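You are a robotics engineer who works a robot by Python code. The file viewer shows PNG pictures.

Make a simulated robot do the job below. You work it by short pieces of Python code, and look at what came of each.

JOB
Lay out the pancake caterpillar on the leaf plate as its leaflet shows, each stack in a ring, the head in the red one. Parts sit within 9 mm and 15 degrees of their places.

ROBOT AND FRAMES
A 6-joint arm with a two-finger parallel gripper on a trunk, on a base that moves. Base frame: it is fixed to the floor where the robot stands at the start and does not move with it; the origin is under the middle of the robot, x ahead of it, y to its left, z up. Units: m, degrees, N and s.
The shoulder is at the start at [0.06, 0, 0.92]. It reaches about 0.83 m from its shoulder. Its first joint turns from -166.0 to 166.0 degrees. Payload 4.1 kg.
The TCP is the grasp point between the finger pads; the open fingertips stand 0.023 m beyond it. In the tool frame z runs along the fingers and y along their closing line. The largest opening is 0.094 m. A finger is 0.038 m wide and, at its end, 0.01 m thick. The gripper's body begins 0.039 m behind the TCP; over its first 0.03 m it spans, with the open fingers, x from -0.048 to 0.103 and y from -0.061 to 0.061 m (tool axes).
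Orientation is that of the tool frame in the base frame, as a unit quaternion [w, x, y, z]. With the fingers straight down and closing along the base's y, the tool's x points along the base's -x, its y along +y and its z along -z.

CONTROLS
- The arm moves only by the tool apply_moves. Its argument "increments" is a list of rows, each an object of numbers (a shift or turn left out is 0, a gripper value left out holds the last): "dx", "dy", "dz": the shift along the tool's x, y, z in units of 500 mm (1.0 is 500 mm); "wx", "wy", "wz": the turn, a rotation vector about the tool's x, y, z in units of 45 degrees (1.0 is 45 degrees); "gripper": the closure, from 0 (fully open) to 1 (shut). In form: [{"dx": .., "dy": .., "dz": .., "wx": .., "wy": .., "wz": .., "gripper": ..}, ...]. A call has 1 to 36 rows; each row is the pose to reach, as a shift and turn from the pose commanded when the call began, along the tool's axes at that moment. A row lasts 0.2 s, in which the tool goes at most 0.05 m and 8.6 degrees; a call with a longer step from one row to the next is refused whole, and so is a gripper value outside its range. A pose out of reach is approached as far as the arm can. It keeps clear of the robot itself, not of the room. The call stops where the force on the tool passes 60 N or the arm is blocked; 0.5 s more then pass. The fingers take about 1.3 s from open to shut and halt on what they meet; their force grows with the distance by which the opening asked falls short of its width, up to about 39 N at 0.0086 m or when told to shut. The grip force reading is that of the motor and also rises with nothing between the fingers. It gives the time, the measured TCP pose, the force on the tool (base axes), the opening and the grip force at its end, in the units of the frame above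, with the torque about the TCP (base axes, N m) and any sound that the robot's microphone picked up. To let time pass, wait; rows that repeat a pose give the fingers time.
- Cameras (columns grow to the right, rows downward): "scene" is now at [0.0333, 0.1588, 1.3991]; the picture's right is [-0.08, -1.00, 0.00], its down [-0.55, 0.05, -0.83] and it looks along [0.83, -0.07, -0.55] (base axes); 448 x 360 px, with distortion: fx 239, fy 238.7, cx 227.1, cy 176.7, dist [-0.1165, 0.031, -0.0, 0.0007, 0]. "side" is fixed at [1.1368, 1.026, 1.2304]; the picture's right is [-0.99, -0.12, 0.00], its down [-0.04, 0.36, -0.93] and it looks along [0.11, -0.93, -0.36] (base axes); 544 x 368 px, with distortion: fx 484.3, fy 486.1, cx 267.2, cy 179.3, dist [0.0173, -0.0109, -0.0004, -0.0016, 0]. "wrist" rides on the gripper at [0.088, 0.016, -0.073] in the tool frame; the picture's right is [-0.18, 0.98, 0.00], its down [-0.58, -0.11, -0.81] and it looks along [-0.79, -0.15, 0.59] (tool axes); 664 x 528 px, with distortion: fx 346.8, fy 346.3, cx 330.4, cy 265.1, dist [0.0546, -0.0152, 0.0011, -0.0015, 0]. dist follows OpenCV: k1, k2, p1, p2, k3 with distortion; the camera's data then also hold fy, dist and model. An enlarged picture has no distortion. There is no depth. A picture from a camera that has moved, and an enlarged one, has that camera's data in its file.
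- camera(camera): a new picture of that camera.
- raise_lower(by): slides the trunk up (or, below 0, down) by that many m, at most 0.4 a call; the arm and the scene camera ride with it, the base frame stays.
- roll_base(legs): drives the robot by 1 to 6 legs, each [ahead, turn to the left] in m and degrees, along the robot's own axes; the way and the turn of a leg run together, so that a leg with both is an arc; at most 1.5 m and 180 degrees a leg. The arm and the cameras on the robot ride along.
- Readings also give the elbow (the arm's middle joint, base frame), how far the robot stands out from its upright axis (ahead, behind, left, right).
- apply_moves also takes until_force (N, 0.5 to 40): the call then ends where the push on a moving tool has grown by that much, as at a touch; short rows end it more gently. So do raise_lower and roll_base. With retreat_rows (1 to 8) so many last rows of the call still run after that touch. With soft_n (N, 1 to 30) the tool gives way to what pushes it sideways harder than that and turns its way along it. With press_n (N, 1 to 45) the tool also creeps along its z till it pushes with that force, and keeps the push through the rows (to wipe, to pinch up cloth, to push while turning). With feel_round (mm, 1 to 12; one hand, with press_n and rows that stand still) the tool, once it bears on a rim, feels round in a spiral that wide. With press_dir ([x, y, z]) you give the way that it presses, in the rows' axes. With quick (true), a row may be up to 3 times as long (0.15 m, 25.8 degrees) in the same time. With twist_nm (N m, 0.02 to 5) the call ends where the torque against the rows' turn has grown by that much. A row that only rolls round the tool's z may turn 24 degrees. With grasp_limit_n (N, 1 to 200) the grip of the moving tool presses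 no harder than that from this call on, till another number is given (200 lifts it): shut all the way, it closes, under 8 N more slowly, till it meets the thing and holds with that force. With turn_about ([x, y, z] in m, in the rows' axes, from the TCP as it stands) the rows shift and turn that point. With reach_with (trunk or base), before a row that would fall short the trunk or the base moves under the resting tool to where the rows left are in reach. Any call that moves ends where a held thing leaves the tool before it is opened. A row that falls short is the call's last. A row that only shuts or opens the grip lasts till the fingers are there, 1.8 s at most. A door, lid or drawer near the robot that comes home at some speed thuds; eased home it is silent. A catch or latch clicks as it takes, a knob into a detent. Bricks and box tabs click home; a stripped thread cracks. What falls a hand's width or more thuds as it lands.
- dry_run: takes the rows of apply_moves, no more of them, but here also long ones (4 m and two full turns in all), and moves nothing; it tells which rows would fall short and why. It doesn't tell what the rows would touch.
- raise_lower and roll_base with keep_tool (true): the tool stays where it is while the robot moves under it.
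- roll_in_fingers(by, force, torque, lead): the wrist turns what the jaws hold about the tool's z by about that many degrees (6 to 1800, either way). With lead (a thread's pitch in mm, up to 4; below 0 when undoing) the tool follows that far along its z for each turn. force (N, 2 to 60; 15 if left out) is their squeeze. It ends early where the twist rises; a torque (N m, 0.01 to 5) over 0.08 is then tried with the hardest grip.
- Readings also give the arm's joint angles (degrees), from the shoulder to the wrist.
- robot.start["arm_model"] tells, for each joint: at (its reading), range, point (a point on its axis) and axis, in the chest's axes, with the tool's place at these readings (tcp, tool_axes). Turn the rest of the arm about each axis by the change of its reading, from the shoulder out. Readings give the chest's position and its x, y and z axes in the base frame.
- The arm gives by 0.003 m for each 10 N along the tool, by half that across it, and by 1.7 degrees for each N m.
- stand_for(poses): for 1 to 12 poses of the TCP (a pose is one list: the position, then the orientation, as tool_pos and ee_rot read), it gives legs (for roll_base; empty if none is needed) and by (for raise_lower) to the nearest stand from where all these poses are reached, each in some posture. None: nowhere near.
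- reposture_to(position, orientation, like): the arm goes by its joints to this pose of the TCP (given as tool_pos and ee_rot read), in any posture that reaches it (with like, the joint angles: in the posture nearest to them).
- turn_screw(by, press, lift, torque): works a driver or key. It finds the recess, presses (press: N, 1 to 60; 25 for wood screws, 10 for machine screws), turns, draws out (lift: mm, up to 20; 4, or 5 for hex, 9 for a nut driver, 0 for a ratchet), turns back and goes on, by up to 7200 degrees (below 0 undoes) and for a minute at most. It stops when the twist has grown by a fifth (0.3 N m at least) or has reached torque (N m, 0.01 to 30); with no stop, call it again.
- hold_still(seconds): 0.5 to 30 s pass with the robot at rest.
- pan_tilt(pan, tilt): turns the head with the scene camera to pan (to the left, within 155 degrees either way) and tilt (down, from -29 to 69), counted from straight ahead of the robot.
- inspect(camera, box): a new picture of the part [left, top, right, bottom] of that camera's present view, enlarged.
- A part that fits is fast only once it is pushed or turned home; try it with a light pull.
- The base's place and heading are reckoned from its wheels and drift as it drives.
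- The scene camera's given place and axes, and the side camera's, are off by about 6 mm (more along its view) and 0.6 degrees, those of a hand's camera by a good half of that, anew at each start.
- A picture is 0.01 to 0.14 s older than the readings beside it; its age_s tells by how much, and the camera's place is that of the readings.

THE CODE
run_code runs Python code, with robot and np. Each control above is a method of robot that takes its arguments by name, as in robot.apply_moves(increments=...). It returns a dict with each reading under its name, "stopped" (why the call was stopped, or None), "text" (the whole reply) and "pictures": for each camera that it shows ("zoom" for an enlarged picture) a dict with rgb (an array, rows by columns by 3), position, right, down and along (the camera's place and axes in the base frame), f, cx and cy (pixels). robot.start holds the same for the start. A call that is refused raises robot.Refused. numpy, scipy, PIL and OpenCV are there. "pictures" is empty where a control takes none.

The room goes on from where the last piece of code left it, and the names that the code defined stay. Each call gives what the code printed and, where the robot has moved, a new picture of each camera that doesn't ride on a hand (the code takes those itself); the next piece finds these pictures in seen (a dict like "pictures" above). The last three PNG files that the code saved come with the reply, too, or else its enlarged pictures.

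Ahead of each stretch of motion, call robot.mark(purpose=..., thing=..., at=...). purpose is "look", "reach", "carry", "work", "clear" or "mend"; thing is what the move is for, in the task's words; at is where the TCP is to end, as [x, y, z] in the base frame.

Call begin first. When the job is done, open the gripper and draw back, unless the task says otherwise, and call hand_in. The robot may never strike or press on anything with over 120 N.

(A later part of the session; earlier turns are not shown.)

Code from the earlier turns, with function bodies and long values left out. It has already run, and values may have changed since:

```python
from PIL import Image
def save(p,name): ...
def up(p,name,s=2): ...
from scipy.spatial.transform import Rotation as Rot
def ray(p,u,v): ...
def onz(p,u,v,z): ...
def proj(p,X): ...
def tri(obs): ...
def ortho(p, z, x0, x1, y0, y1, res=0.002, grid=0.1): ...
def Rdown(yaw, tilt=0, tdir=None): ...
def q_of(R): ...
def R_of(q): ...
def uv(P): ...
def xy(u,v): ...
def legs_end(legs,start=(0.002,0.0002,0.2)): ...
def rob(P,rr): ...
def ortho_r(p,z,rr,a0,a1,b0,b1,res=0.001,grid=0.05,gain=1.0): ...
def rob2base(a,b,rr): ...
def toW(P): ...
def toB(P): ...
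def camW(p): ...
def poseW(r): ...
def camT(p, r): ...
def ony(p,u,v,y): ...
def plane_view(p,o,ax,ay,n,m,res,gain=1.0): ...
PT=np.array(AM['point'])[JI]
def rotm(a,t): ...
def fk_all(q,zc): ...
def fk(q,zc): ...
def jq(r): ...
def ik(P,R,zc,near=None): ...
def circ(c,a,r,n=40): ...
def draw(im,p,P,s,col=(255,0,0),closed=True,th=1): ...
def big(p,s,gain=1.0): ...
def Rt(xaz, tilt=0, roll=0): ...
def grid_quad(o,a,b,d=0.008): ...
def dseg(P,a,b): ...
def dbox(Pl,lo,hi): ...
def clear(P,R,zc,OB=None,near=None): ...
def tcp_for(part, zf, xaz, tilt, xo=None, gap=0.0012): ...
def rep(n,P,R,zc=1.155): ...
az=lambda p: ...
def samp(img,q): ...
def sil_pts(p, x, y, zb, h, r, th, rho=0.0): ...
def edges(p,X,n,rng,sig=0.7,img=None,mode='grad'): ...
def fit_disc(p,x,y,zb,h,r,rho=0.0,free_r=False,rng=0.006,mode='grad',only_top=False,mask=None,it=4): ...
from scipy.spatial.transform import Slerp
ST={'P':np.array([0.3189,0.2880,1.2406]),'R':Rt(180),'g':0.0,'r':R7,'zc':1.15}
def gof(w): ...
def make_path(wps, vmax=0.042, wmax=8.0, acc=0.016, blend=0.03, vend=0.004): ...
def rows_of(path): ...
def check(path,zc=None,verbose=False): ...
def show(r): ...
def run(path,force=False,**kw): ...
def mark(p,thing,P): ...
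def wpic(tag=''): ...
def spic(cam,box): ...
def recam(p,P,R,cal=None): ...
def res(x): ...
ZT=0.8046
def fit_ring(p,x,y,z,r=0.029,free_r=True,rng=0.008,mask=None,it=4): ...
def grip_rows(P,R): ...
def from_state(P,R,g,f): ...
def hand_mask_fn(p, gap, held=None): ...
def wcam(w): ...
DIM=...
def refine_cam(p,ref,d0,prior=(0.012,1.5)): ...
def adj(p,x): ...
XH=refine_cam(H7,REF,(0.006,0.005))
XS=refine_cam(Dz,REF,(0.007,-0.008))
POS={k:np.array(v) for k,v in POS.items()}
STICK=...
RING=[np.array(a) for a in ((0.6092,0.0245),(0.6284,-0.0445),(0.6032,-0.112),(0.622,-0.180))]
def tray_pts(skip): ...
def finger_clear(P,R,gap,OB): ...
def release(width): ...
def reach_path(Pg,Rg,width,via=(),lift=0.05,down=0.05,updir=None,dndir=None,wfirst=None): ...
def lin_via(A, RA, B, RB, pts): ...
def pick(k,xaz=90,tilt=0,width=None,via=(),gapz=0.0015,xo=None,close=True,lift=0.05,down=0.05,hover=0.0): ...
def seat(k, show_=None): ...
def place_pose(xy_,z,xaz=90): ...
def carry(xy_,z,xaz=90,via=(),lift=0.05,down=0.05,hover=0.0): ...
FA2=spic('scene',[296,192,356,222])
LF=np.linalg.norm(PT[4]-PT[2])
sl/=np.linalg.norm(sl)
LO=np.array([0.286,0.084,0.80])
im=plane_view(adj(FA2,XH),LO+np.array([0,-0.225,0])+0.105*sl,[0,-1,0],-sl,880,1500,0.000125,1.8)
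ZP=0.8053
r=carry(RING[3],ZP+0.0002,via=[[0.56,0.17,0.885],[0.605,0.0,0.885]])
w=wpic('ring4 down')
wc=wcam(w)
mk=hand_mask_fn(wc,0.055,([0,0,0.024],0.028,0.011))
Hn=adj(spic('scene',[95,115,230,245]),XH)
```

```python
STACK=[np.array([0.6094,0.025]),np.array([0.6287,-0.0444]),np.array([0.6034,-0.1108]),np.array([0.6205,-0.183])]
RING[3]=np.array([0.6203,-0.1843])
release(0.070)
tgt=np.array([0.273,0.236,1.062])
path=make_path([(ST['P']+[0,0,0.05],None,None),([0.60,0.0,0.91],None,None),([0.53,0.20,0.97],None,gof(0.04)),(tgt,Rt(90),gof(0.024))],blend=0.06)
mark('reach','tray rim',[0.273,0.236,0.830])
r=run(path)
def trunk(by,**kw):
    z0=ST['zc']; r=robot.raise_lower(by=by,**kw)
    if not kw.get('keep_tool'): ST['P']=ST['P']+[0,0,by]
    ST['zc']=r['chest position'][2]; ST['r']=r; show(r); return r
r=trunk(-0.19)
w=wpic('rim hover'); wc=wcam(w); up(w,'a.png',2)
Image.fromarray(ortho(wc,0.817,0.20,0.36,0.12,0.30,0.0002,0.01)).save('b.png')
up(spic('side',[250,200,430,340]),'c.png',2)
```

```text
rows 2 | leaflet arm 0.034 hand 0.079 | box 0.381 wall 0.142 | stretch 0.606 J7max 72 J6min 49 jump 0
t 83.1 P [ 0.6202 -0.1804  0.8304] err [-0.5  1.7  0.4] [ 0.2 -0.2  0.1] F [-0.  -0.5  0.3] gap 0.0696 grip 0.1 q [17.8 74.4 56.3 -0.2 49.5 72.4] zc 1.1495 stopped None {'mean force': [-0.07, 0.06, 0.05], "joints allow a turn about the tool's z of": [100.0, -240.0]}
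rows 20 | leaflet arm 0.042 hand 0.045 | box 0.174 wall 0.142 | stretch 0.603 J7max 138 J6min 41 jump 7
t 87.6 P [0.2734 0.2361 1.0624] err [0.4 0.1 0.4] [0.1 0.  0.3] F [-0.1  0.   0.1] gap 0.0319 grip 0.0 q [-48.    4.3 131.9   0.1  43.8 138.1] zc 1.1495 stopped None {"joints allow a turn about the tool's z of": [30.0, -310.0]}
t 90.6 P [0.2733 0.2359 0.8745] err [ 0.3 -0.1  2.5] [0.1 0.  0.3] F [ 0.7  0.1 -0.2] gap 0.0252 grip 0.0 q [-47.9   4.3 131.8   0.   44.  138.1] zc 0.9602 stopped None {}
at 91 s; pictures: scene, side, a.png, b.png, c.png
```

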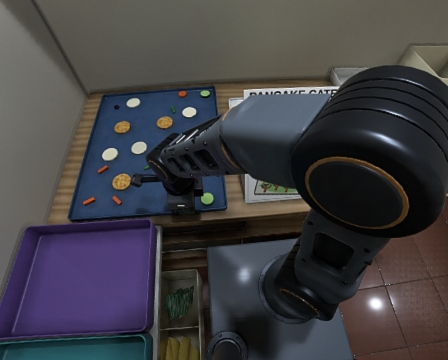

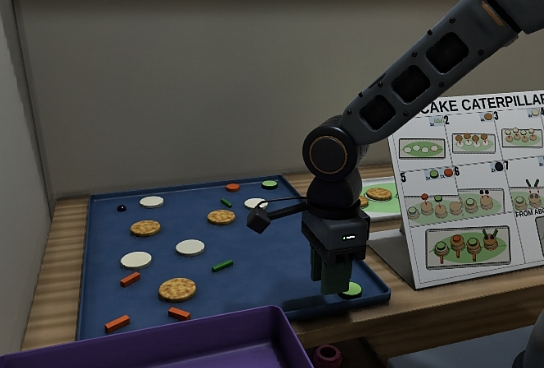

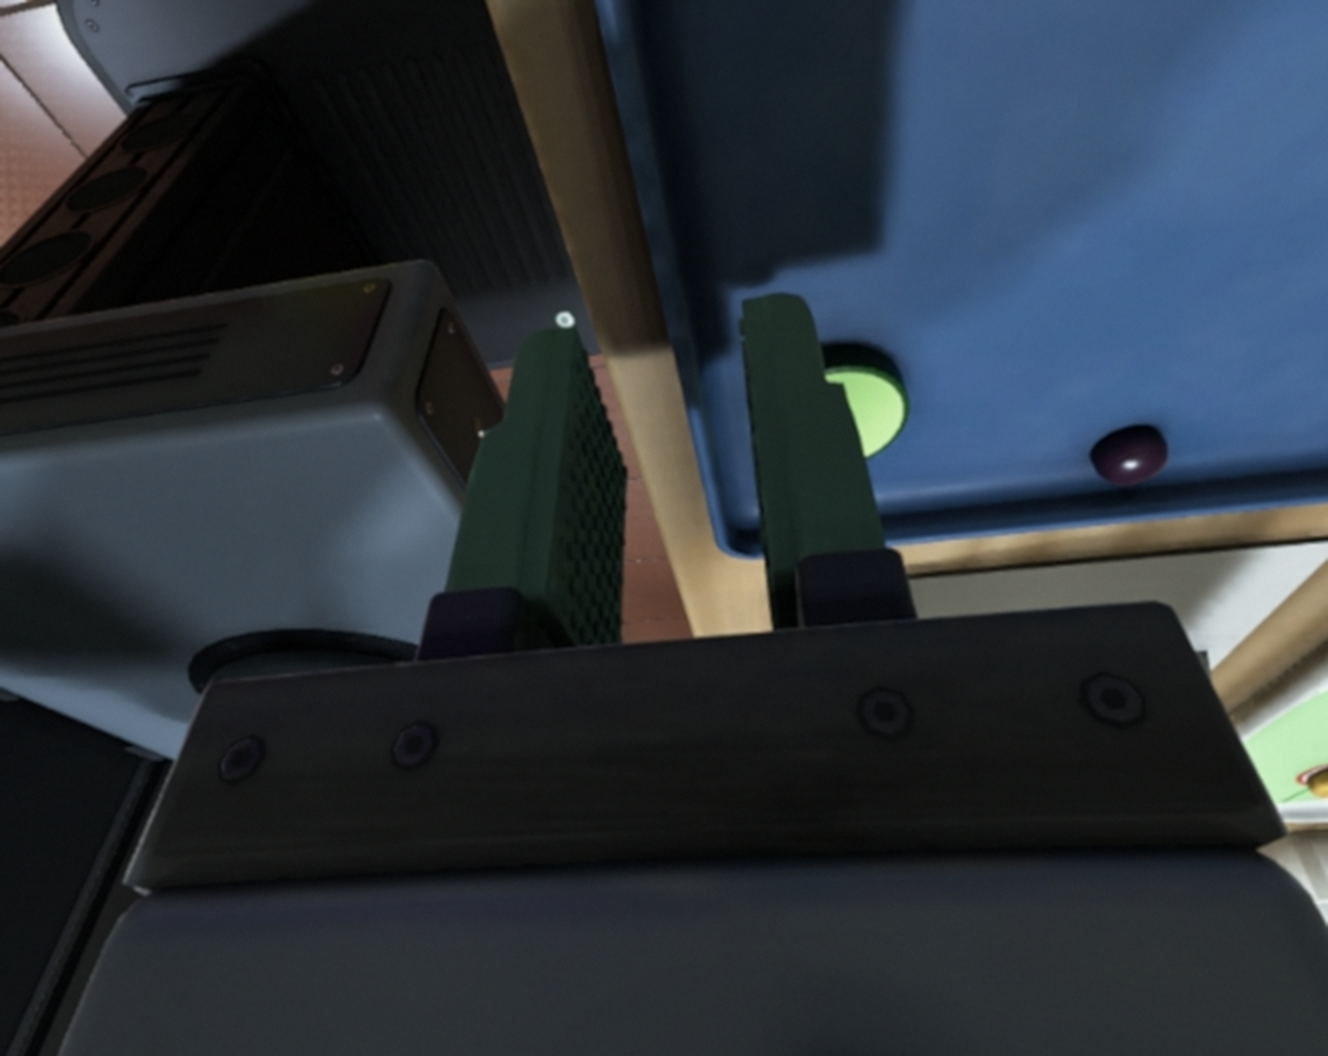

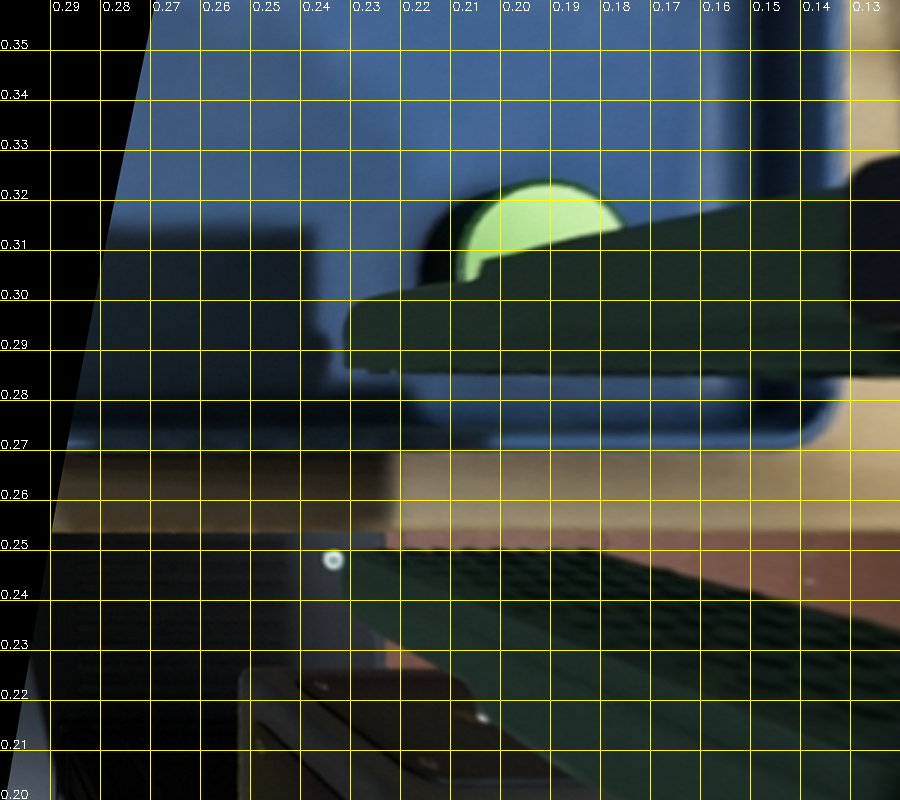

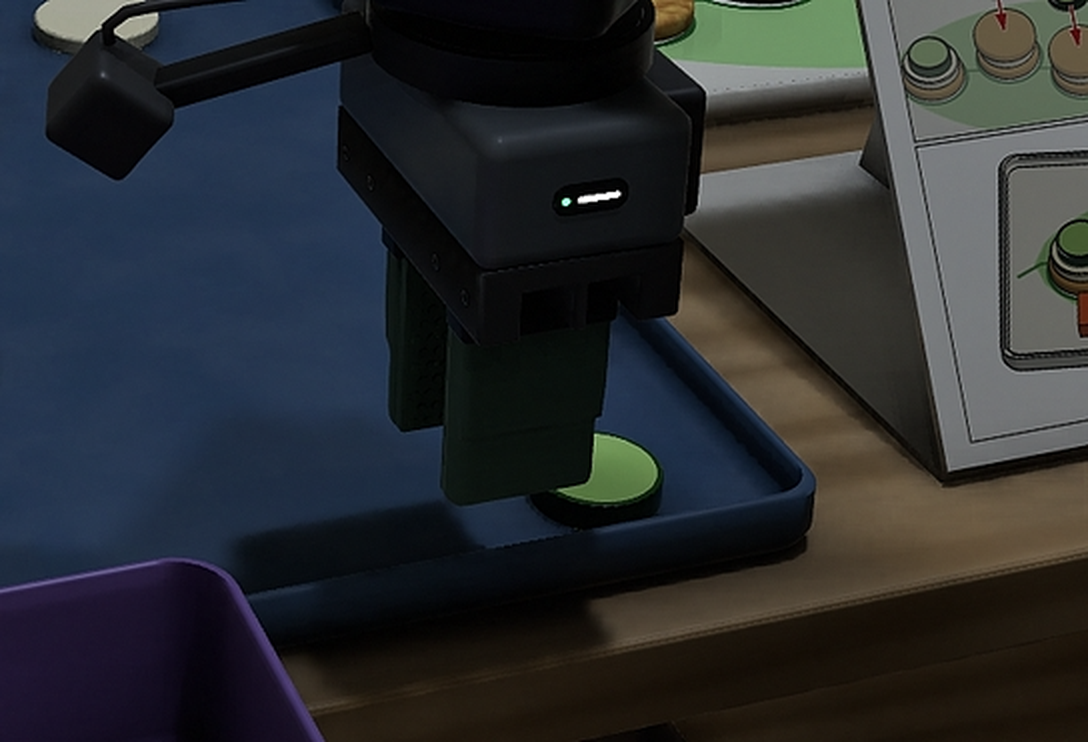

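```python
print(fk(jq(ST['r']),ST['zc'])[0])
ST['P']=np.array([0.2730,0.236,0.8735])
def run(path,force=False,**kw):
    ok=check(path)
    if not ok and not force: raise RuntimeError('path not clear')
    assert len(path)<=36,len(path)
    P0,R0=ST['P'],ST['R']
    r=robot.apply_moves(increments=rows_of(path),**kw)
    if r['stopped']:
        Pm,Rm=poseW(r); print(r['stopped'])
        if 'lies on the row' in r['stopped']:
            Q=[(P0,R0)]+[(a,b) for a,b,_ in path]; best=None
            for (a,Ra),(b,Rb) in zip(Q[:-1],Q[1:]):
                ab=b-a; t=np.clip((Pm-a)@ab/max(ab@ab,1e-12),0,1); X=a+t*ab
                if best is None or np.linalg.norm(X-Pm)<best[0]: best=(np.linalg.norm(X-Pm),X,Slerp([0,1],Rot.from_matrix([Ra,Rb]))(t).as_matrix())
            ST['P'],ST['R']=best[1],best[2]
        else: ST['P'],ST['R']=Pm,Rm
    else: ST['P'],ST['R']=path[-1][0],path[-1][1]
    ST['g']=path[-1][2]; ST['r']=r; ST['zc']=r['chest position'][2]; show(r); return r
Pg=np.array([0.2722,0.236,0.8315]); Rg=Rt(90)
path=make_path([(Pg,Rg)]); path+=[path[-1],(Pg,Rg,1.0),(Pg,Rg,1.0)]
mark('reach','tray rim',Pg); r=run(path,grasp_limit_n=30)
Dbefore=adj(spic('side',[75,165,400,345]),XS)
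assert 0.001<r['finger_gap']<0.012
Pe=Pg+[-0.0245,-0.028,0]
path=[(Pg+(Pe-Pg)*s,Rg,1.0) for s in (0.04,0.12,0.22,0.34,0.46,0.58,0.70,0.81,0.90,0.96,1.0)]
mark('work','tray',Pe); r=run(path,until_force=14)
Dafter=adj(spic('side',[75,165,400,345]),XS)
Image.fromarray(np.vstack([big(Dbefore,2,1.5),big(Dafter,2,1.5)])).save('a.png')
w=wpic('rim pulled'); up(w,'b.png',2)
```

```text
[0.2739 0.2365 0.8742]
rows 6 | leaflet arm 0.123 hand 0.101 | box 0.033 wall 0.296 | stretch 0.327 J7max 138 J6min 36 jump 4
t 92.9 P [0.2719 0.2357 0.8318] err [-0.3 -0.3  0.3] [0.1 0.2 0.1] F [ 0.5 -1.2 -0.3] gap 0.0037 grip 38.8 q [-47.9  10.2 134.    0.5  35.7 137.5] zc 0.9601 stopped None {'mean force': [-0.01, -0.05, -0.07], "joints allow a turn about the tool's z of": [30.0, -310.0]}
rows 11 | leaflet arm 0.111 hand 0.075 | box 0.028 wall 0.297 | stretch 0.320 J7max 138 J6min 34 jump 1
t 95.4 P [0.2491 0.2102 0.8312] err [ 1.4  2.2 -0.3] [ 0.   0.4 -0.4] F [ 2.   2.4 -0.6] gap 0.0037 grip 39.1 q [-47.9   4.9 141.1   0.4  33.7 137.1] zc 0.9602 stopped None {"joints allow a turn about the tool's z of": [30.0, -310.0]}
at 95 s; pictures: scene, side, a.png, b.png
```

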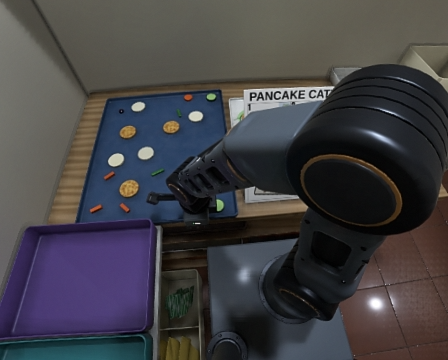

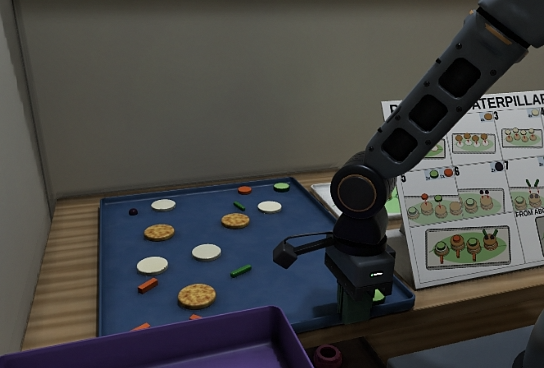

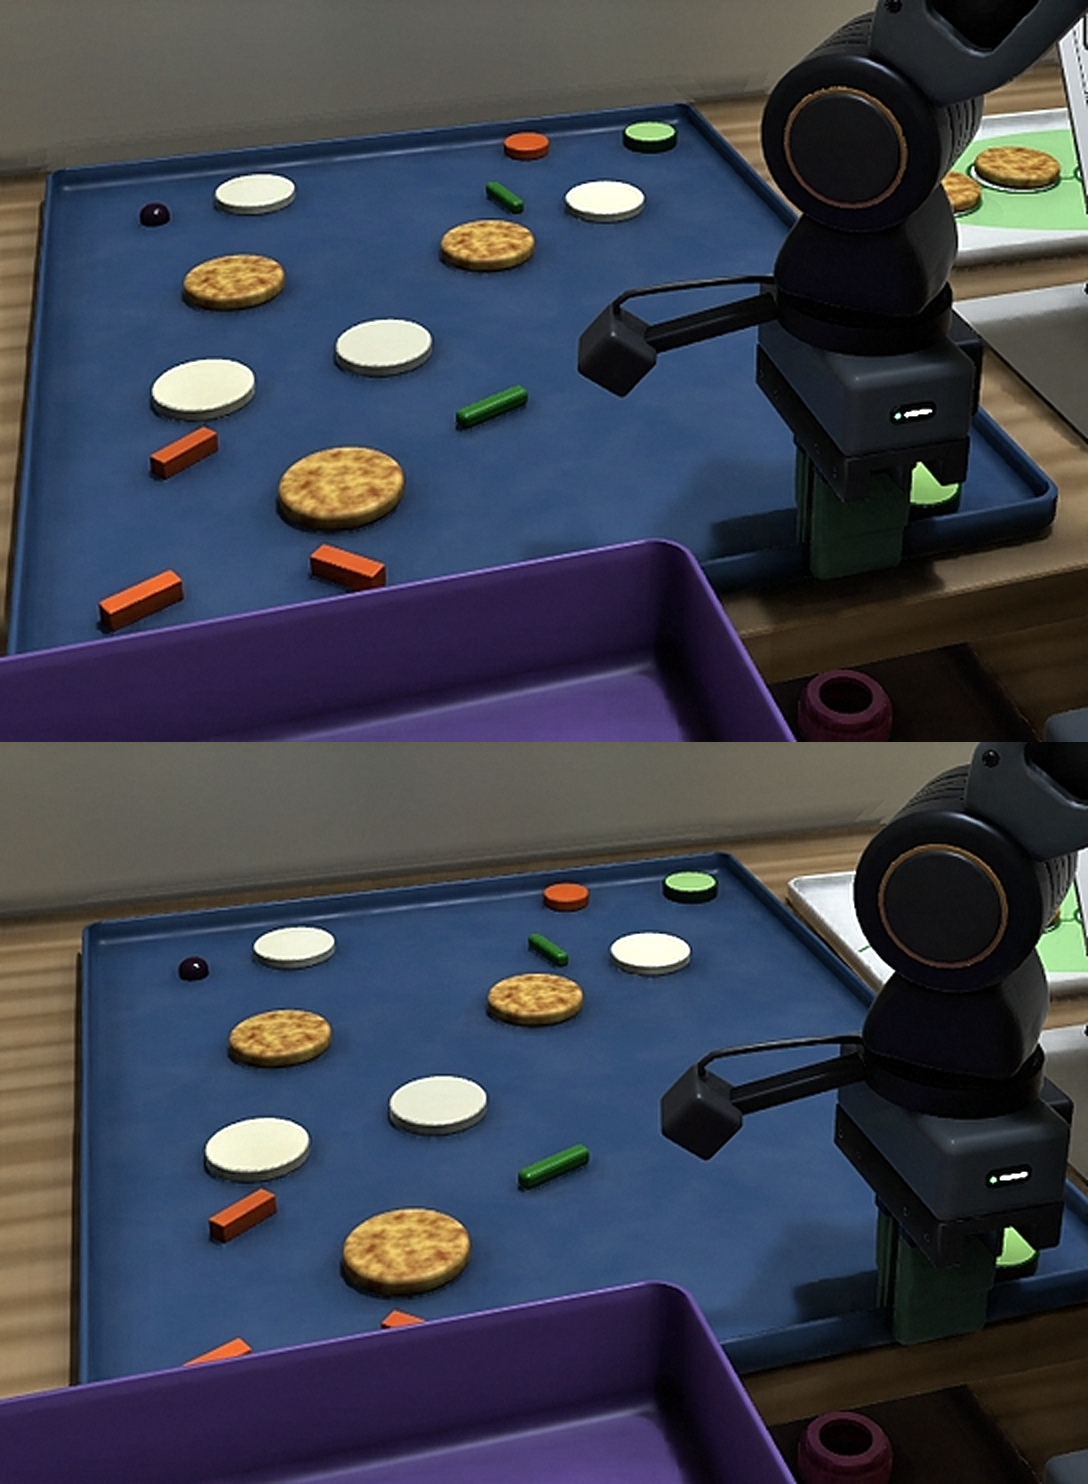

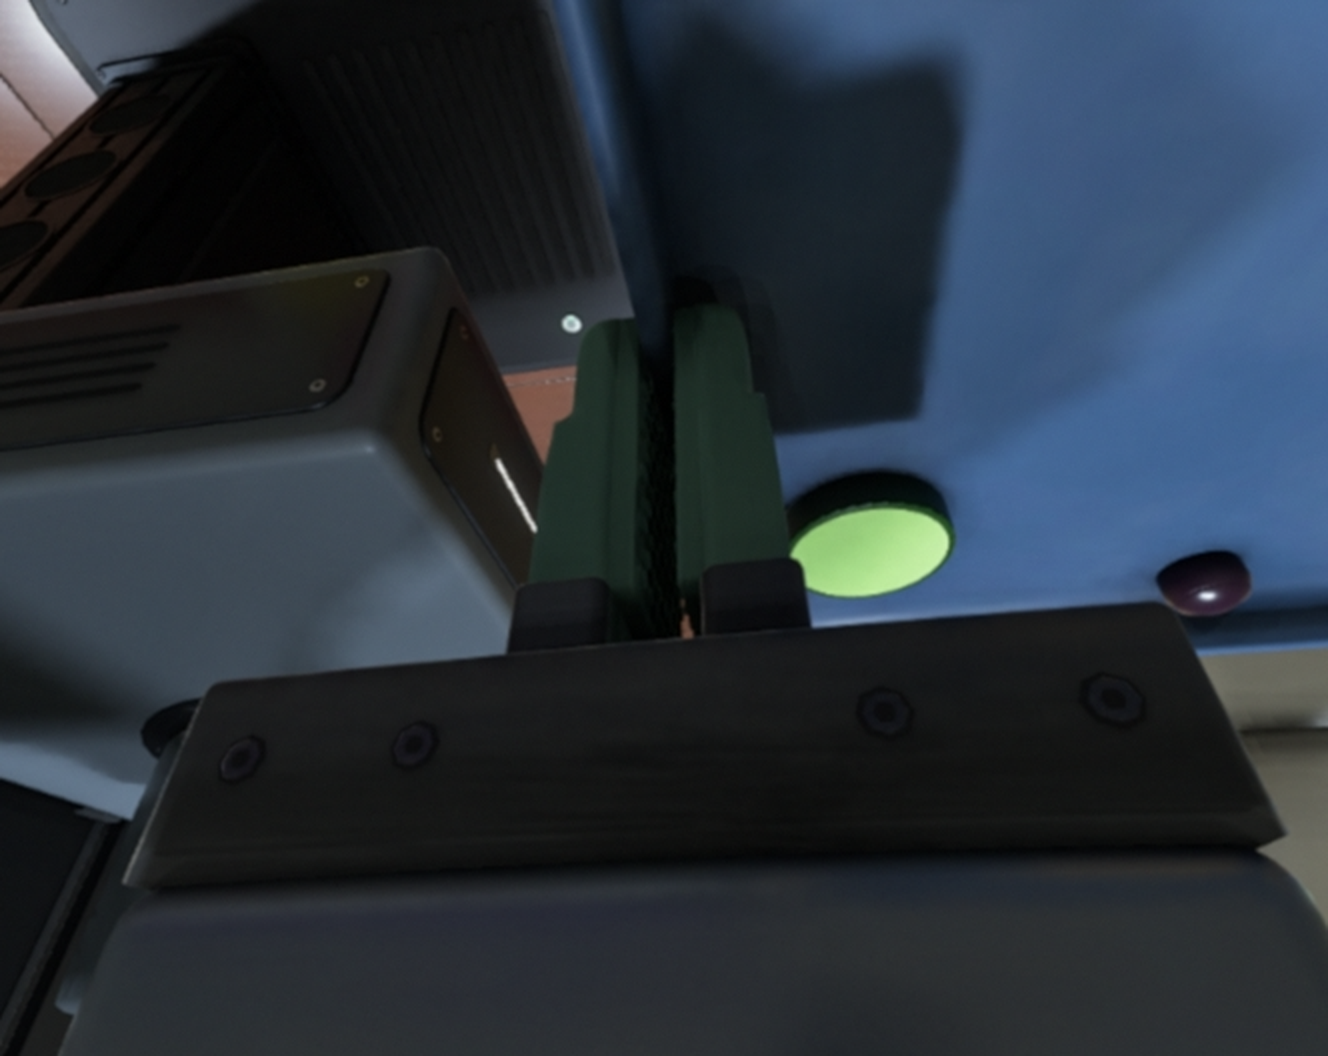

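```python
Hn=adj(spic('scene',[85,80,235,225]),XH); A_=[];B_=[]
for k,p in POS.items():
    h,r_,rho=DIM[k[0]]; md='blue' if k[0] in 'PBK' else 'grad'; p0=p+[-0.024,-0.024]
    fh=fit_disc(Hn,*p0,ZT,h,r_,rho,False,0.006,md); fs=fit_disc(Dafter,*p0,ZT,h,r_,rho,False,0.006,md); fb=fit_disc(Dbefore,*p,ZT,h,r_,rho,False,0.006,md)
    print(k,fh,fs,None if fs is None or fb is None else (fs-fb)[:2])
    if k[0] in 'PBK': A_.append(fb[:2]); B_.append(fs[:2])
A_=np.array(A_);B_=np.array(B_); ca,cb=A_.mean(0),B_.mean(0); Hm=(A_-ca).T@(B_-cb); ang=np.arctan2(Hm[0,1]-Hm[1,0],Hm[0,0]+Hm[1,1])
M2=np.array([[np.cos(ang),-np.sin(ang)],[np.sin(ang),np.cos(ang)]]); mv=lambda p:M2@(np.array(p)-ca)+cb
print('turn',np.degrees(ang),'centre shift',mv([0.531,0.3525])-[0.531,0.3525])
g2=mv(POS['G2']); print('G2',g2,np.hypot(g2[0]-0.06,g2[1]),'B4',mv(POS['B4']),'G1',mv(POS['G1']))
for t in (50,52,54,56,58):
    for off in (4,8):
        P_,R_=tcp_for(g2,ZT,az(g2)+off,t,0.002); rep('G2 t%d o%d'%(t,off),P_,R_,0.96)
for t in (52,54,56):
    P_,R_=tcp_for(g2,ZT,az(g2)+6,t,0.002)
    path=make_path([(ST['P']+[0,0,0.06],None,0.7),([0.5,0.33,0.90],Rt(60,25),None),(P_+[0,0,0.03],R_,None),(P_,R_,None)])
    print(t,check(path),robot.dry_run(increments=rows_of(path))['text'])
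Image.fromarray(ortho(Hn,0.817,0.20,0.83,0.04,0.66,0.0005,0.02)).save('b.png')
```

```text
P5 [0.5913 0.2951 0.0275 0.5778] [0.5903 0.2953 0.0275 0.6556] [-0.024  -0.0236]
P6 [0.3608 0.4108 0.0275 0.7889] [0.3601 0.4104 0.0275 0.6444] [-0.0248 -0.0256]
P7 [0.5854 0.4441 0.0275 0.7333] [0.5841 0.4439 0.0275 0.6333] [-0.0252 -0.0233]
B1 [0.6369 0.21   0.025  0.6556] [0.637  0.2095 0.025  0.4222] [-0.0231 -0.0231]
B2 [0.4874 0.3733 0.025  0.7   ] [0.4882 0.3723 0.025  0.4667] [-0.0242 -0.0248]
B3 [0.4702 0.4672 0.025  0.7222] [0.471  0.4662 0.025  0.5   ] [-0.0248 -0.0246]
B4 [0.7126 0.4238 0.025  0.5556] [0.7114 0.4232 0.025  0.4556] [-0.026  -0.0222]
C1 [0.2839 0.1609 0.018  0.3111] [0.2874 0.1637 0.018  0.3667] [-0.0212 -0.0201]
C2 [0.7314 0.1501 0.018  0.6556] [0.7309 0.1503 0.018  0.5   ] [-0.023  -0.0224]
K [0.7413 0.2373 0.015  0.5333] [0.7412 0.2367 0.015  0.5556] [-0.0243 -0.0221]
G1 [0.3635 0.1297 0.009  0.3   ] [0.3581 0.1285 0.009  0.3667] [-0.0317 -0.0216]
G2 [0.6925 0.4833 0.009  0.4667] [0.6917 0.486  0.009  0.3222] [-0.0257 -0.0222]
turn 0.4976854671457469 centre shift [-0.0243 -0.0242]
G2 [0.6919 0.4844] 0.7961599994511994 B4 [0.7119 0.4232] G1 [0.365  0.1255]
G2 t50 o4      d=0.654 UNREACH
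G2 t50 o8      d=0.655 UNREACH
G2 t52 o4      d=0.649 arm 0.065 hand 0.390 q=[-37  78  26   9  25 168]
G2 t52 o8      d=0.650 arm 0.059 hand 0.394 q=[-36  79  23  17  27 158]
G2 t54 o4      d=0.644 arm 0.069 hand 0.390 q=[-37  76  32  12  19 166]
G2 t54 o8      d=0.646 arm 0.063 hand 0.393 q=[-36  76  30  22  22 153]
G2 t56 o4      d=0.640 arm 0.072 hand 0.390 q=[-36  74  36  16  15 162]
G2 t56 o8      d=0.641 arm 0.066 hand 0.391 q=[-36  75  34  28  17 147]
G2 t58 o4      d=0.636 arm 0.074 hand 0.388 q=[-36  73  39  22  11 155]
G2 t58 o8      d=0.637 arm 0.068 hand 0.389 q=[-35  73  38  37  14 138]
rows 17 | leaflet arm 0.062 hand 0.077 | box 0.042 wall 0.075 | stretch 0.649 J7max 164 J6min 23 jump 14
52 True every row is in reach
rows 17 | leaflet arm 0.066 hand 0.077 | box 0.042 wall 0.076 | stretch 0.645 J7max 160 J6min 20 jump 13
54 True every row is in reach
rows 17 | leaflet arm 0.069 hand 0.077 | box 0.042 wall 0.077 | stretch 0.641 J7max 155 J6min 16 jump 12
56 True every row is in reach
at 95 s; pictures: scene, side, b.png
```

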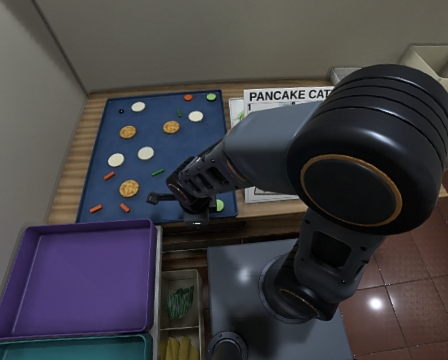

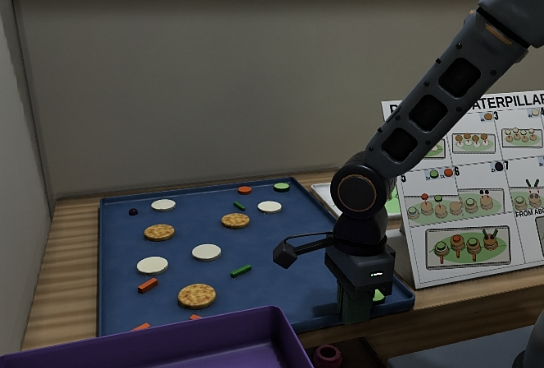

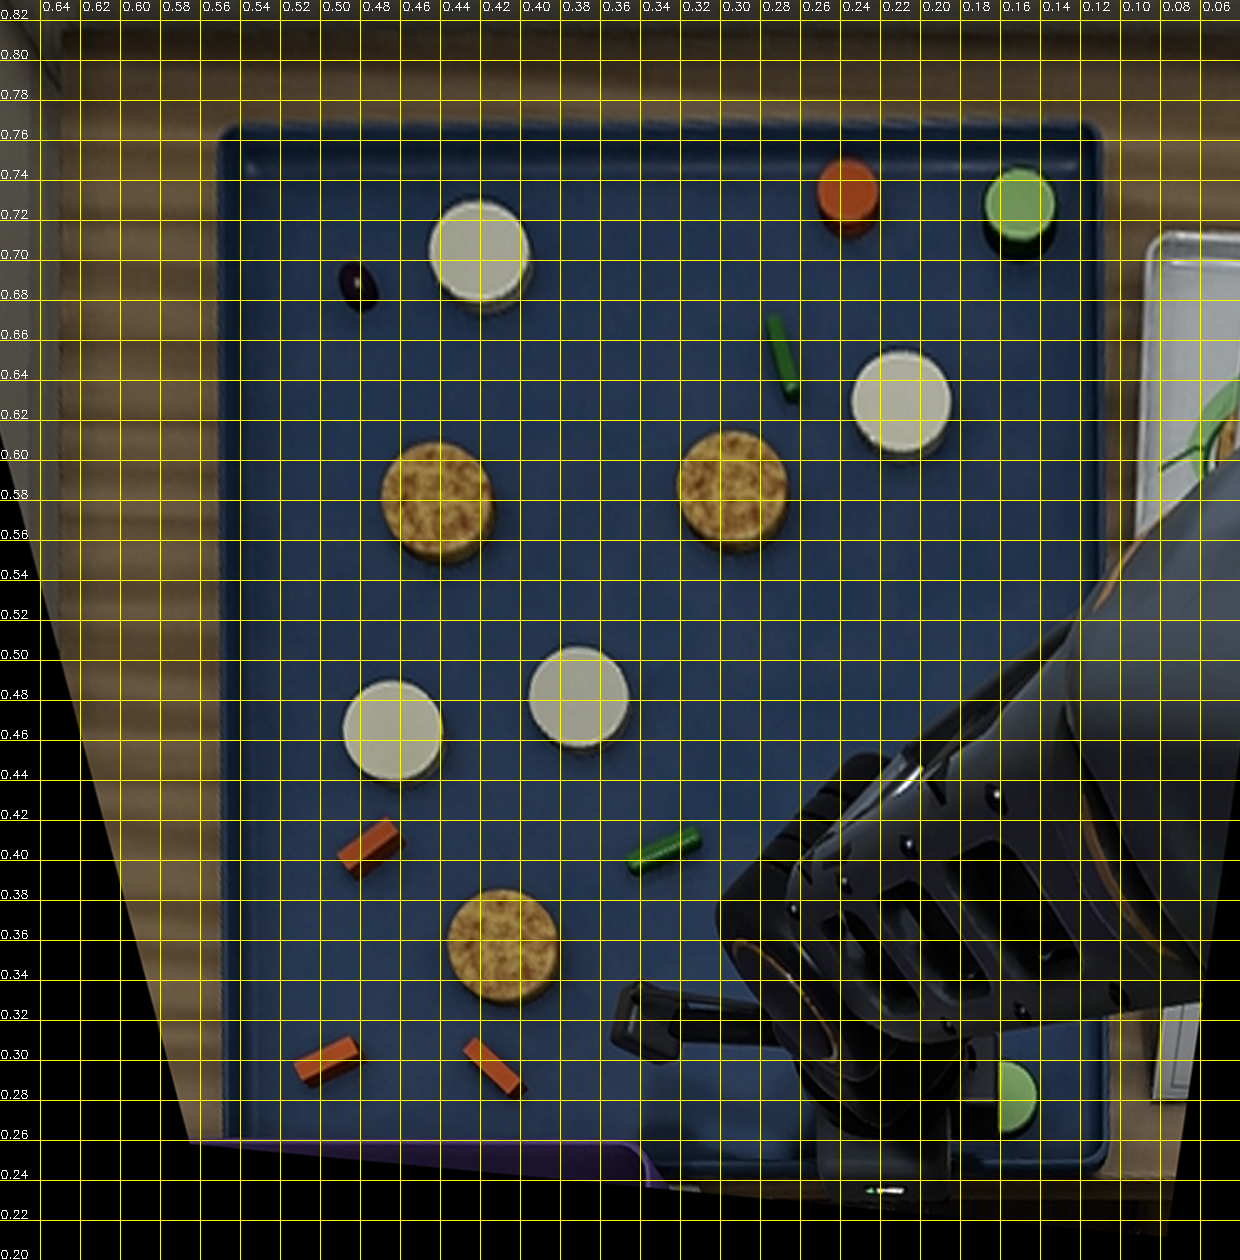

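```python
POS0={k:v.copy() for k,v in POS.items()}
for k in POS: POS[k]=mv(POS[k])
for k,(p,a) in list(STICK.items()): STICK[k]=(mv(p),a+np.degrees(ang))
TRAYO=np.array([-0.024,-0.0245])
print(POS)
OBt=tray_pts('G2'); res_=[]
for x in np.arange(0.40,0.62,0.02):
    for y in np.arange(0.2,0.54,0.02):
        p=np.array([x,y]); rr=np.hypot(x-0.06,y)
        if rr>0.635: continue
        free=np.linalg.norm(OBt[:,:2]-p,axis=1).min()
        if free<0.035: continue
        for off in (10,20,30,40):
            P_,R_=tcp_for(p,ZT,az(p)+off,54,0.002); q,d,a,h=clear(P_,R_,0.96)
            fc=finger_clear(P_,R_,0.034,OBt)
            if a>0.025 and min(fc)>0.006: res_.append((round(x,2),round(y,2),off,round(rr,3),round(free,3),round(a,3),np.round(fc,3),np.round(q).astype(int)))
for t in res_: print(*t)
```

```text
{'P5': array([0.591, 0.295]), 'P6': array([0.36  , 0.4105]), 'P7': array([0.5847, 0.4435]), 'B1': array([0.6367, 0.2099]), 'B2': array([0.4873, 0.373 ]), 'B3': array([0.4695, 0.4669]), 'B4': array([0.7119, 0.4232]), 'C1': array([0.2847, 0.1598]), 'C2': array([0.7323, 0.1502]), 'K': array([0.7415, 0.2368]), 'G1': array([0.365 , 0.1255]), 'G2': array([0.6919, 0.4844])}
0.4 0.24 10 0.416 0.069 0.031 [0.044 0.017] [-30  17 144 159  37   8]
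0.4 0.26 10 0.428 0.049 0.042 [0.031 0.027] [-32  18 142 158  36   9]
0.42 0.26 10 0.444 0.049 0.035 [0.023 0.034] [-31  20 139 158  34  10]
0.44 0.26 10 0.46 0.056 0.03 [0.027 0.04 ] [-29  22 136 157  33  10]
0.44 0.28 10 0.472 0.038 0.043 [0.01  0.052] [-32  23 134 157  32  11]
0.46 0.26 10 0.477 0.066 0.026 [0.037 0.041] [-28  24 132 157  31  11]
0.46 0.28 10 0.488 0.051 0.041 [0.023 0.047] [-31  25 130 156  30  12]
0.46 0.3 10 0.5 0.042 0.057 [0.008 0.036] [-33  26 128 156  29  13]
0.46 0.3 20 0.5 0.042 0.04 [0.012 0.043] [-29  27 126 133  32  24]
0.48 0.26 10 0.494 0.08 0.026 [0.048 0.041] [-27  25 129 156  30  13]
0.48 0.28 10 0.505 0.068 0.042 [0.034 0.034] [-29  26 127 155  29  13]
0.48 0.3 10 0.516 0.048 0.059 [0.024 0.024] [-31  28 124 155  28  14]
0.48 0.3 20 0.516 0.048 0.039 [0.026 0.032] [-28  29 122 132  31  26]
0.5 0.26 10 0.511 0.07 0.028 [0.049 0.042] [-26  27 125 155  28  14]
0.5 0.28 10 0.522 0.065 0.042 [0.04  0.028] [-28  28 123 154  27  15]
0.5 0.3 10 0.533 0.049 0.056 [0.024 0.013] [-30  30 121 154  26  16]
0.5 0.3 20 0.533 0.049 0.036 [0.026 0.027] [-27  31 119 130  29  29]
0.52 0.26 10 0.528 0.052 0.027 [0.036 0.042] [-25  29 122 154  26  15]
0.52 0.28 10 0.539 0.045 0.04 [0.026 0.031] [-27  30 120 153  25  16]
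0.52 0.3 10 0.549 0.044 0.054 [0.019 0.016] [-29  31 117 152  24  17]
0.52 0.3 20 0.549 0.044 0.034 [0.017 0.03 ] [-26  32 115 128  28  31]
0.52 0.32 10 0.56 0.037 0.067 [0.01  0.009] [-31  33 115 151  23  19]
0.52 0.32 20 0.56 0.037 0.048 [0.011 0.016] [-28  34 113 127  27  33]
0.52 0.32 30 0.56 0.037 0.031 [0.014 0.031] [-25  36 109 108  33  43]
0.54 0.34 10 0.588 0.037 0.077 [0.008 0.025] [-32  36 108 148  21  23]
0.54 0.34 20 0.588 0.037 0.058 [0.009 0.027] [-29  37 106 122  25  39]
0.54 0.34 30 0.588 0.037 0.042 [0.007 0.02 ] [-26  39 103 103  32  48]
0.56 0.36 10 0.616 0.045 0.085 [0.01  0.009] [-32  40 102 143  18  28]
0.56 0.36 20 0.616 0.045 0.067 [0.008 0.007] [-29  41  99 116  24  46]
0.56 0.38 10 0.628 0.041 0.097 [0.015 0.007] [-34  41  98 140  17  31]
at 95 s; pictures: none, as the robot has not moved
```

```python
mark('clear','tray rim',ST['P']); r=run([(ST['P'],ST['R'],gof(0.022))]*2)
g2=POS['G2']; XG=az(g2)+5; TG=55
Pg,Rg=tcp_for(g2,ZT,XG,TG,0.0,0.0012); rep('G2',Pg,Rg,0.96); print(finger_clear(Pg,Rg,0.035,tray_pts('G2')))
path=make_path([(ST['P']+[0,0,0.055],None,None),([0.47,0.34,0.905],Rt(66,14),gof(0.034)),([0.63,0.44,0.885],Rt(50,40),None),(Pg+[0,0,0.03],Rg,None)],blend=0.06)
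check(path,verbose=True)
mark('reach','berry',Pg); r=run(path)
w=wpic('G2 hover'); wc=wcam(w); up(w,'a.png',2)
up(spic('side',[95,130,255,250]),'b.png',2)
```

```text
rows 2 | leaflet arm 0.111 hand 0.075 | box 0.028 wall 0.324 | stretch 0.284 J7max 138 J6min 34 jump 1
t 96.4 P [0.2479 0.2074 0.8307] err [ 0.2 -0.6 -0.8] [-0.1 -0.2  0.1] F [-0.1 -0.2 -0.1] gap 0.0219 grip 0.1 q [-48.    5.  141.1  -0.1  34.  138.2] zc 0.9602 stopped None {'mean force': [1.03, -0.18, 0.03], "joints allow a turn about the tool's z of": [30.0, -310.0]}
G2             d=0.644 arm 0.068 hand 0.393 q=[-36  76  31  16  19 161]
(np.float64(0.007954839059931723), np.float64(0.008961217713689185))
[0.2477 0.208  0.8444] [-48   3 141   0  37 138] 0.287 0.115 0.077
[0.2508 0.2098 0.871 ] [-48  -1 139   0  42 138] 0.297 0.123 0.083
[0.28   0.2272 0.888 ] [-45   1 133   1  45 138] 0.328 0.124 0.090
[0.3141 0.2474 0.892 ] [-43   6 126   3  44 138] 0.360 0.125 0.101
[0.3483 0.2677 0.8949] [-41  11 119   5  45 139] 0.392 0.132 0.111
[0.3825 0.288  0.8977] [-40  16 112   6  45 140] 0.425 0.142 0.127
[0.4167 0.3083 0.9006] [-39  21 104   7  46 142] 0.457 0.142 0.147
[0.4508 0.3288 0.9024] [-38  26  96   8  47 145] 0.490 0.141 0.171
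[0.4849 0.3495 0.9018] [-37  32  88  10  46 146] 0.517 0.139 0.195
[0.5187 0.3704 0.8989] [-36  36  82  12  42 147] 0.538 0.135 0.220
[0.5523 0.3915 0.8947] [-36  42  75  15  38 148] 0.559 0.130 0.247
[0.586  0.4125 0.8905] [-36  47  67  17  35 150] 0.582 0.122 0.277
[0.6192 0.4337 0.8851] [-35  54  58  18  31 152] 0.603 0.113 0.308
[0.6494 0.4536 0.8777] [-36  61  49  18  27 155] 0.621 0.098 0.339
[0.6683 0.4667 0.871 ] [-36  66  42  17  23 158] 0.632 0.086 0.361
[0.6804 0.4751 0.8666] [-36  70  36  16  21 161] 0.640 0.077 0.375
[0.686  0.479  0.8646] [-36  73  32  14  21 163] 0.644 0.073 0.382
rows 17 | leaflet arm 0.073 hand 0.077 | box 0.041 wall 0.076 | stretch 0.644 J7max 163 J6min 21 jump 9
rows 17 | leaflet arm 0.073 hand 0.077 | box 0.041 wall 0.076 | stretch 0.644 J7max 163 J6min 21 jump 9
t 100.3 P [0.6864 0.4793 0.8635] err [ 0.4  0.3 -1.1] [ 0.2 -0.   0.1] F [ 0.4  0.8 -0.4] gap 0.0336 grip 0.1 q [-36.3  73.3  31.2  14.3  21.3 163.3] zc 0.9602 stopped None {"joints allow a turn about the tool's z of": [10.0, -330.0]}
at 100 s; pictures: scene, side, a.png, b.png
```

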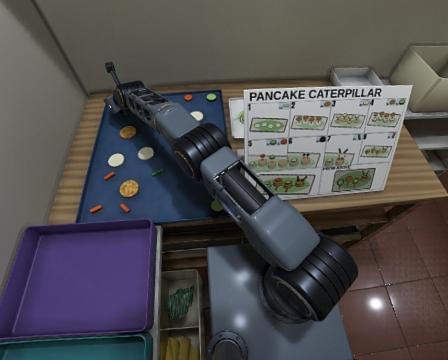

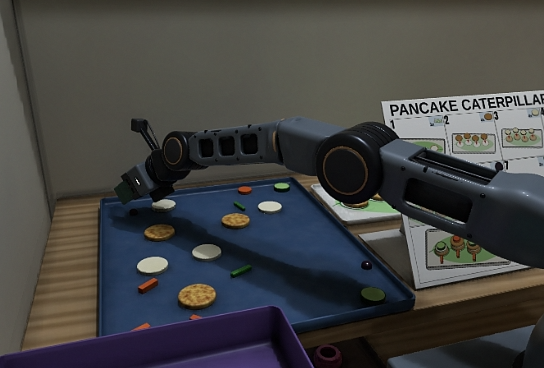

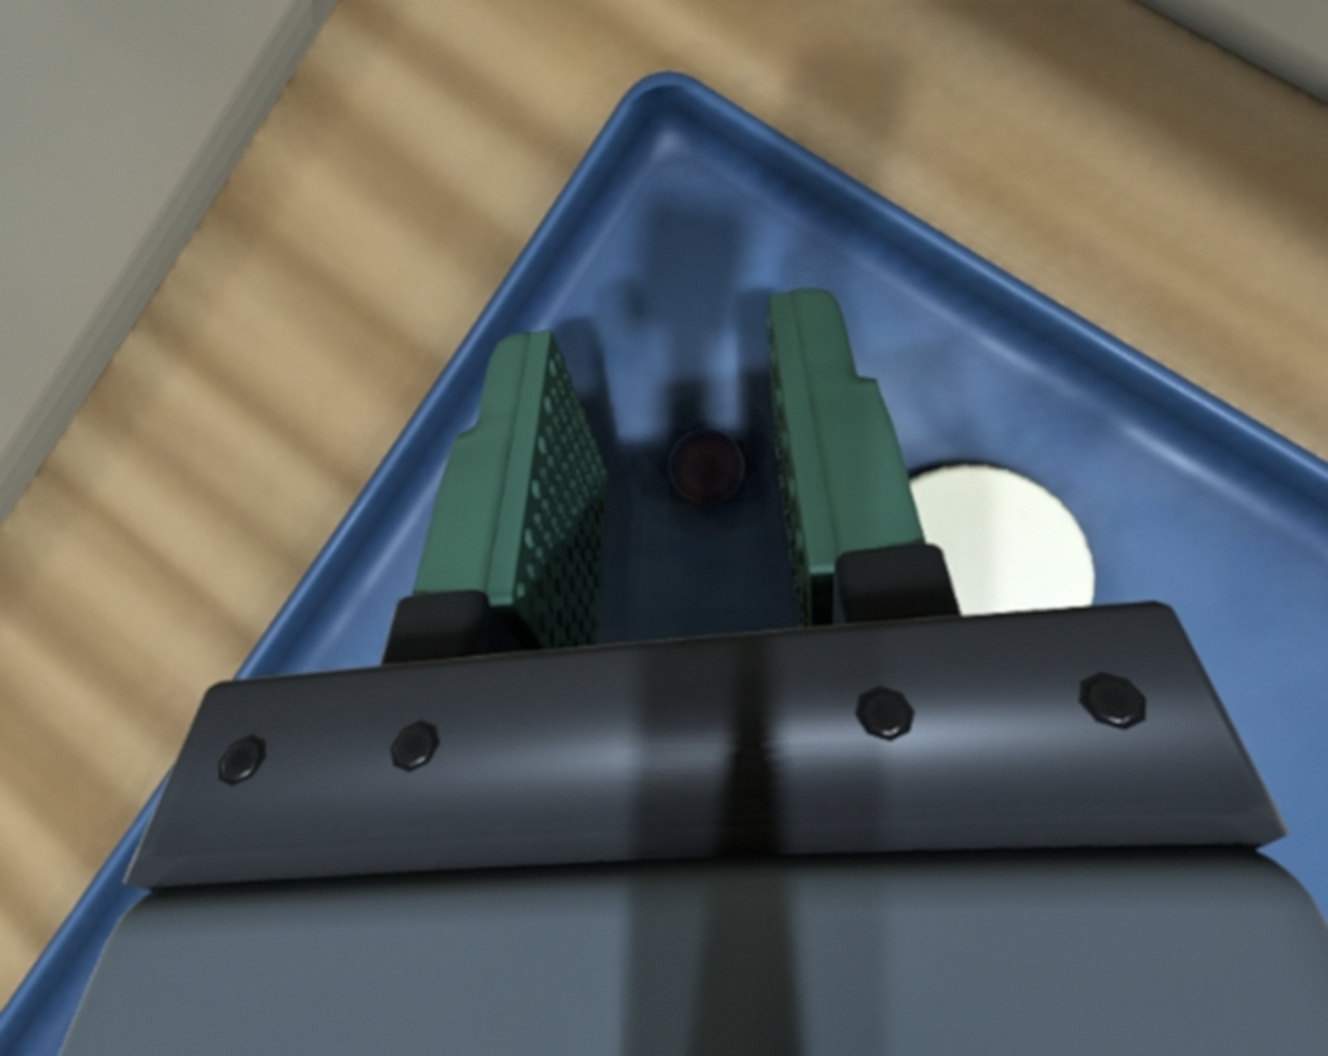

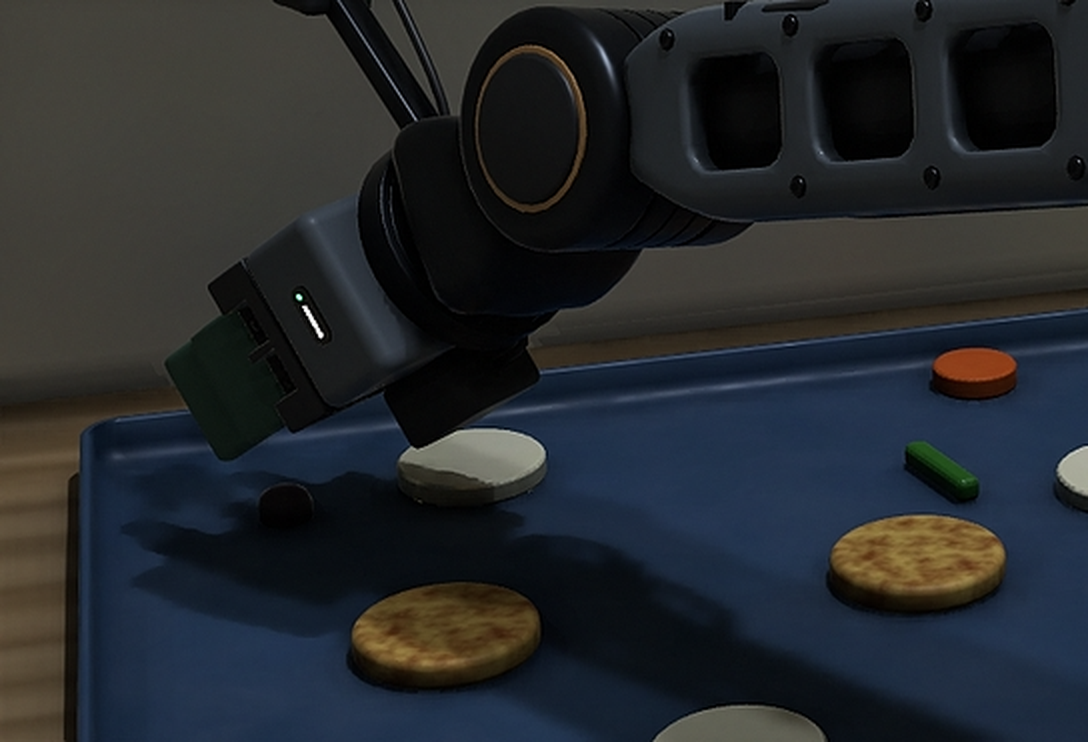

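```python
X=onz(wc,707/2-.25,466.5/2-.25,ZT+0.0075); print(X,POS['G2'], np.linalg.norm(onz(wc,668/2,466/2,ZT+0.0075)-onz(wc,746/2,466/2,ZT+0.0075)))
mk=hand_mask_fn(wc,0.034); print('B4',fit_disc(wc,*POS['B4'],ZT,0.006,0.025,0.0005,True,0.006,mask=mk))
assert np.linalg.norm(X[:2]-POS['G2'])<0.005
POS['G2']=X[:2]
Pg,Rg=tcp_for(POS['G2'],ZT,XG,TG,0.0,0.0); g=ST['g']
path=make_path([(Pg+[0,0,0.015],Rg),(Pg+[0,0,0.0045],Rg)],blend=0.008,vmax=0.02)
path+=[(Pg+[0,0,dz],Rg,g) for dz in np.arange(0.0035,-0.0035,-0.001)]
mark('reach','berry',Pg); r=run(path,until_force=2.5); print('touch offset',ST['P']-Pg,poseW(r)[0]-Pg,fk(jq(r),ST['zc'])[0]-Pg)
w=wpic('G2 touch'); up(w,'a.png',2); up(spic('side',[100,175,190,235]),'b.png',2)
```

```text
[0.6941 0.485  0.8121] [0.6919 0.4844] 0.018639923333202885
B4 [0.7075 0.422  0.0257 0.3222]
rows 10 | leaflet arm 0.064 hand 0.386 | box 0.139 wall 0.073 | stretch 0.647 J7max 163 J6min 20 jump 2
stopped in row 9: the force on the tool changed by as much as was asked; the commanded pose now lies on the row's line, as far along as the tool got
t 103.1 P [0.6889 0.4797 0.8336] err [0.6 0.1 0. ] [ 0.2 -0.   0.1] F [-0.6 -1.   0.6] gap 0.0336 grip 0.0 q [-36.2  77.7  27.9  15.1  20.2 162.4] zc 0.9601 stopped stopped in row 9: the force on the tool changed by as much as was asked; the commanded pose now lies on the row's line, as far along as the tool got {"joints allow a turn about the tool's z of": [10.0, -330.0], 'stopped in row 9': "the force on the tool changed by as much as was asked; the commanded pose now lies on the row's line, as far along as the tool got"}
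touch offset [0.     0.     0.0002] [0.0006 0.0001 0.0002] [0.0007 0.0003 0.0008]
at 103 s; pictures: scene, side, a.png, b.png
```

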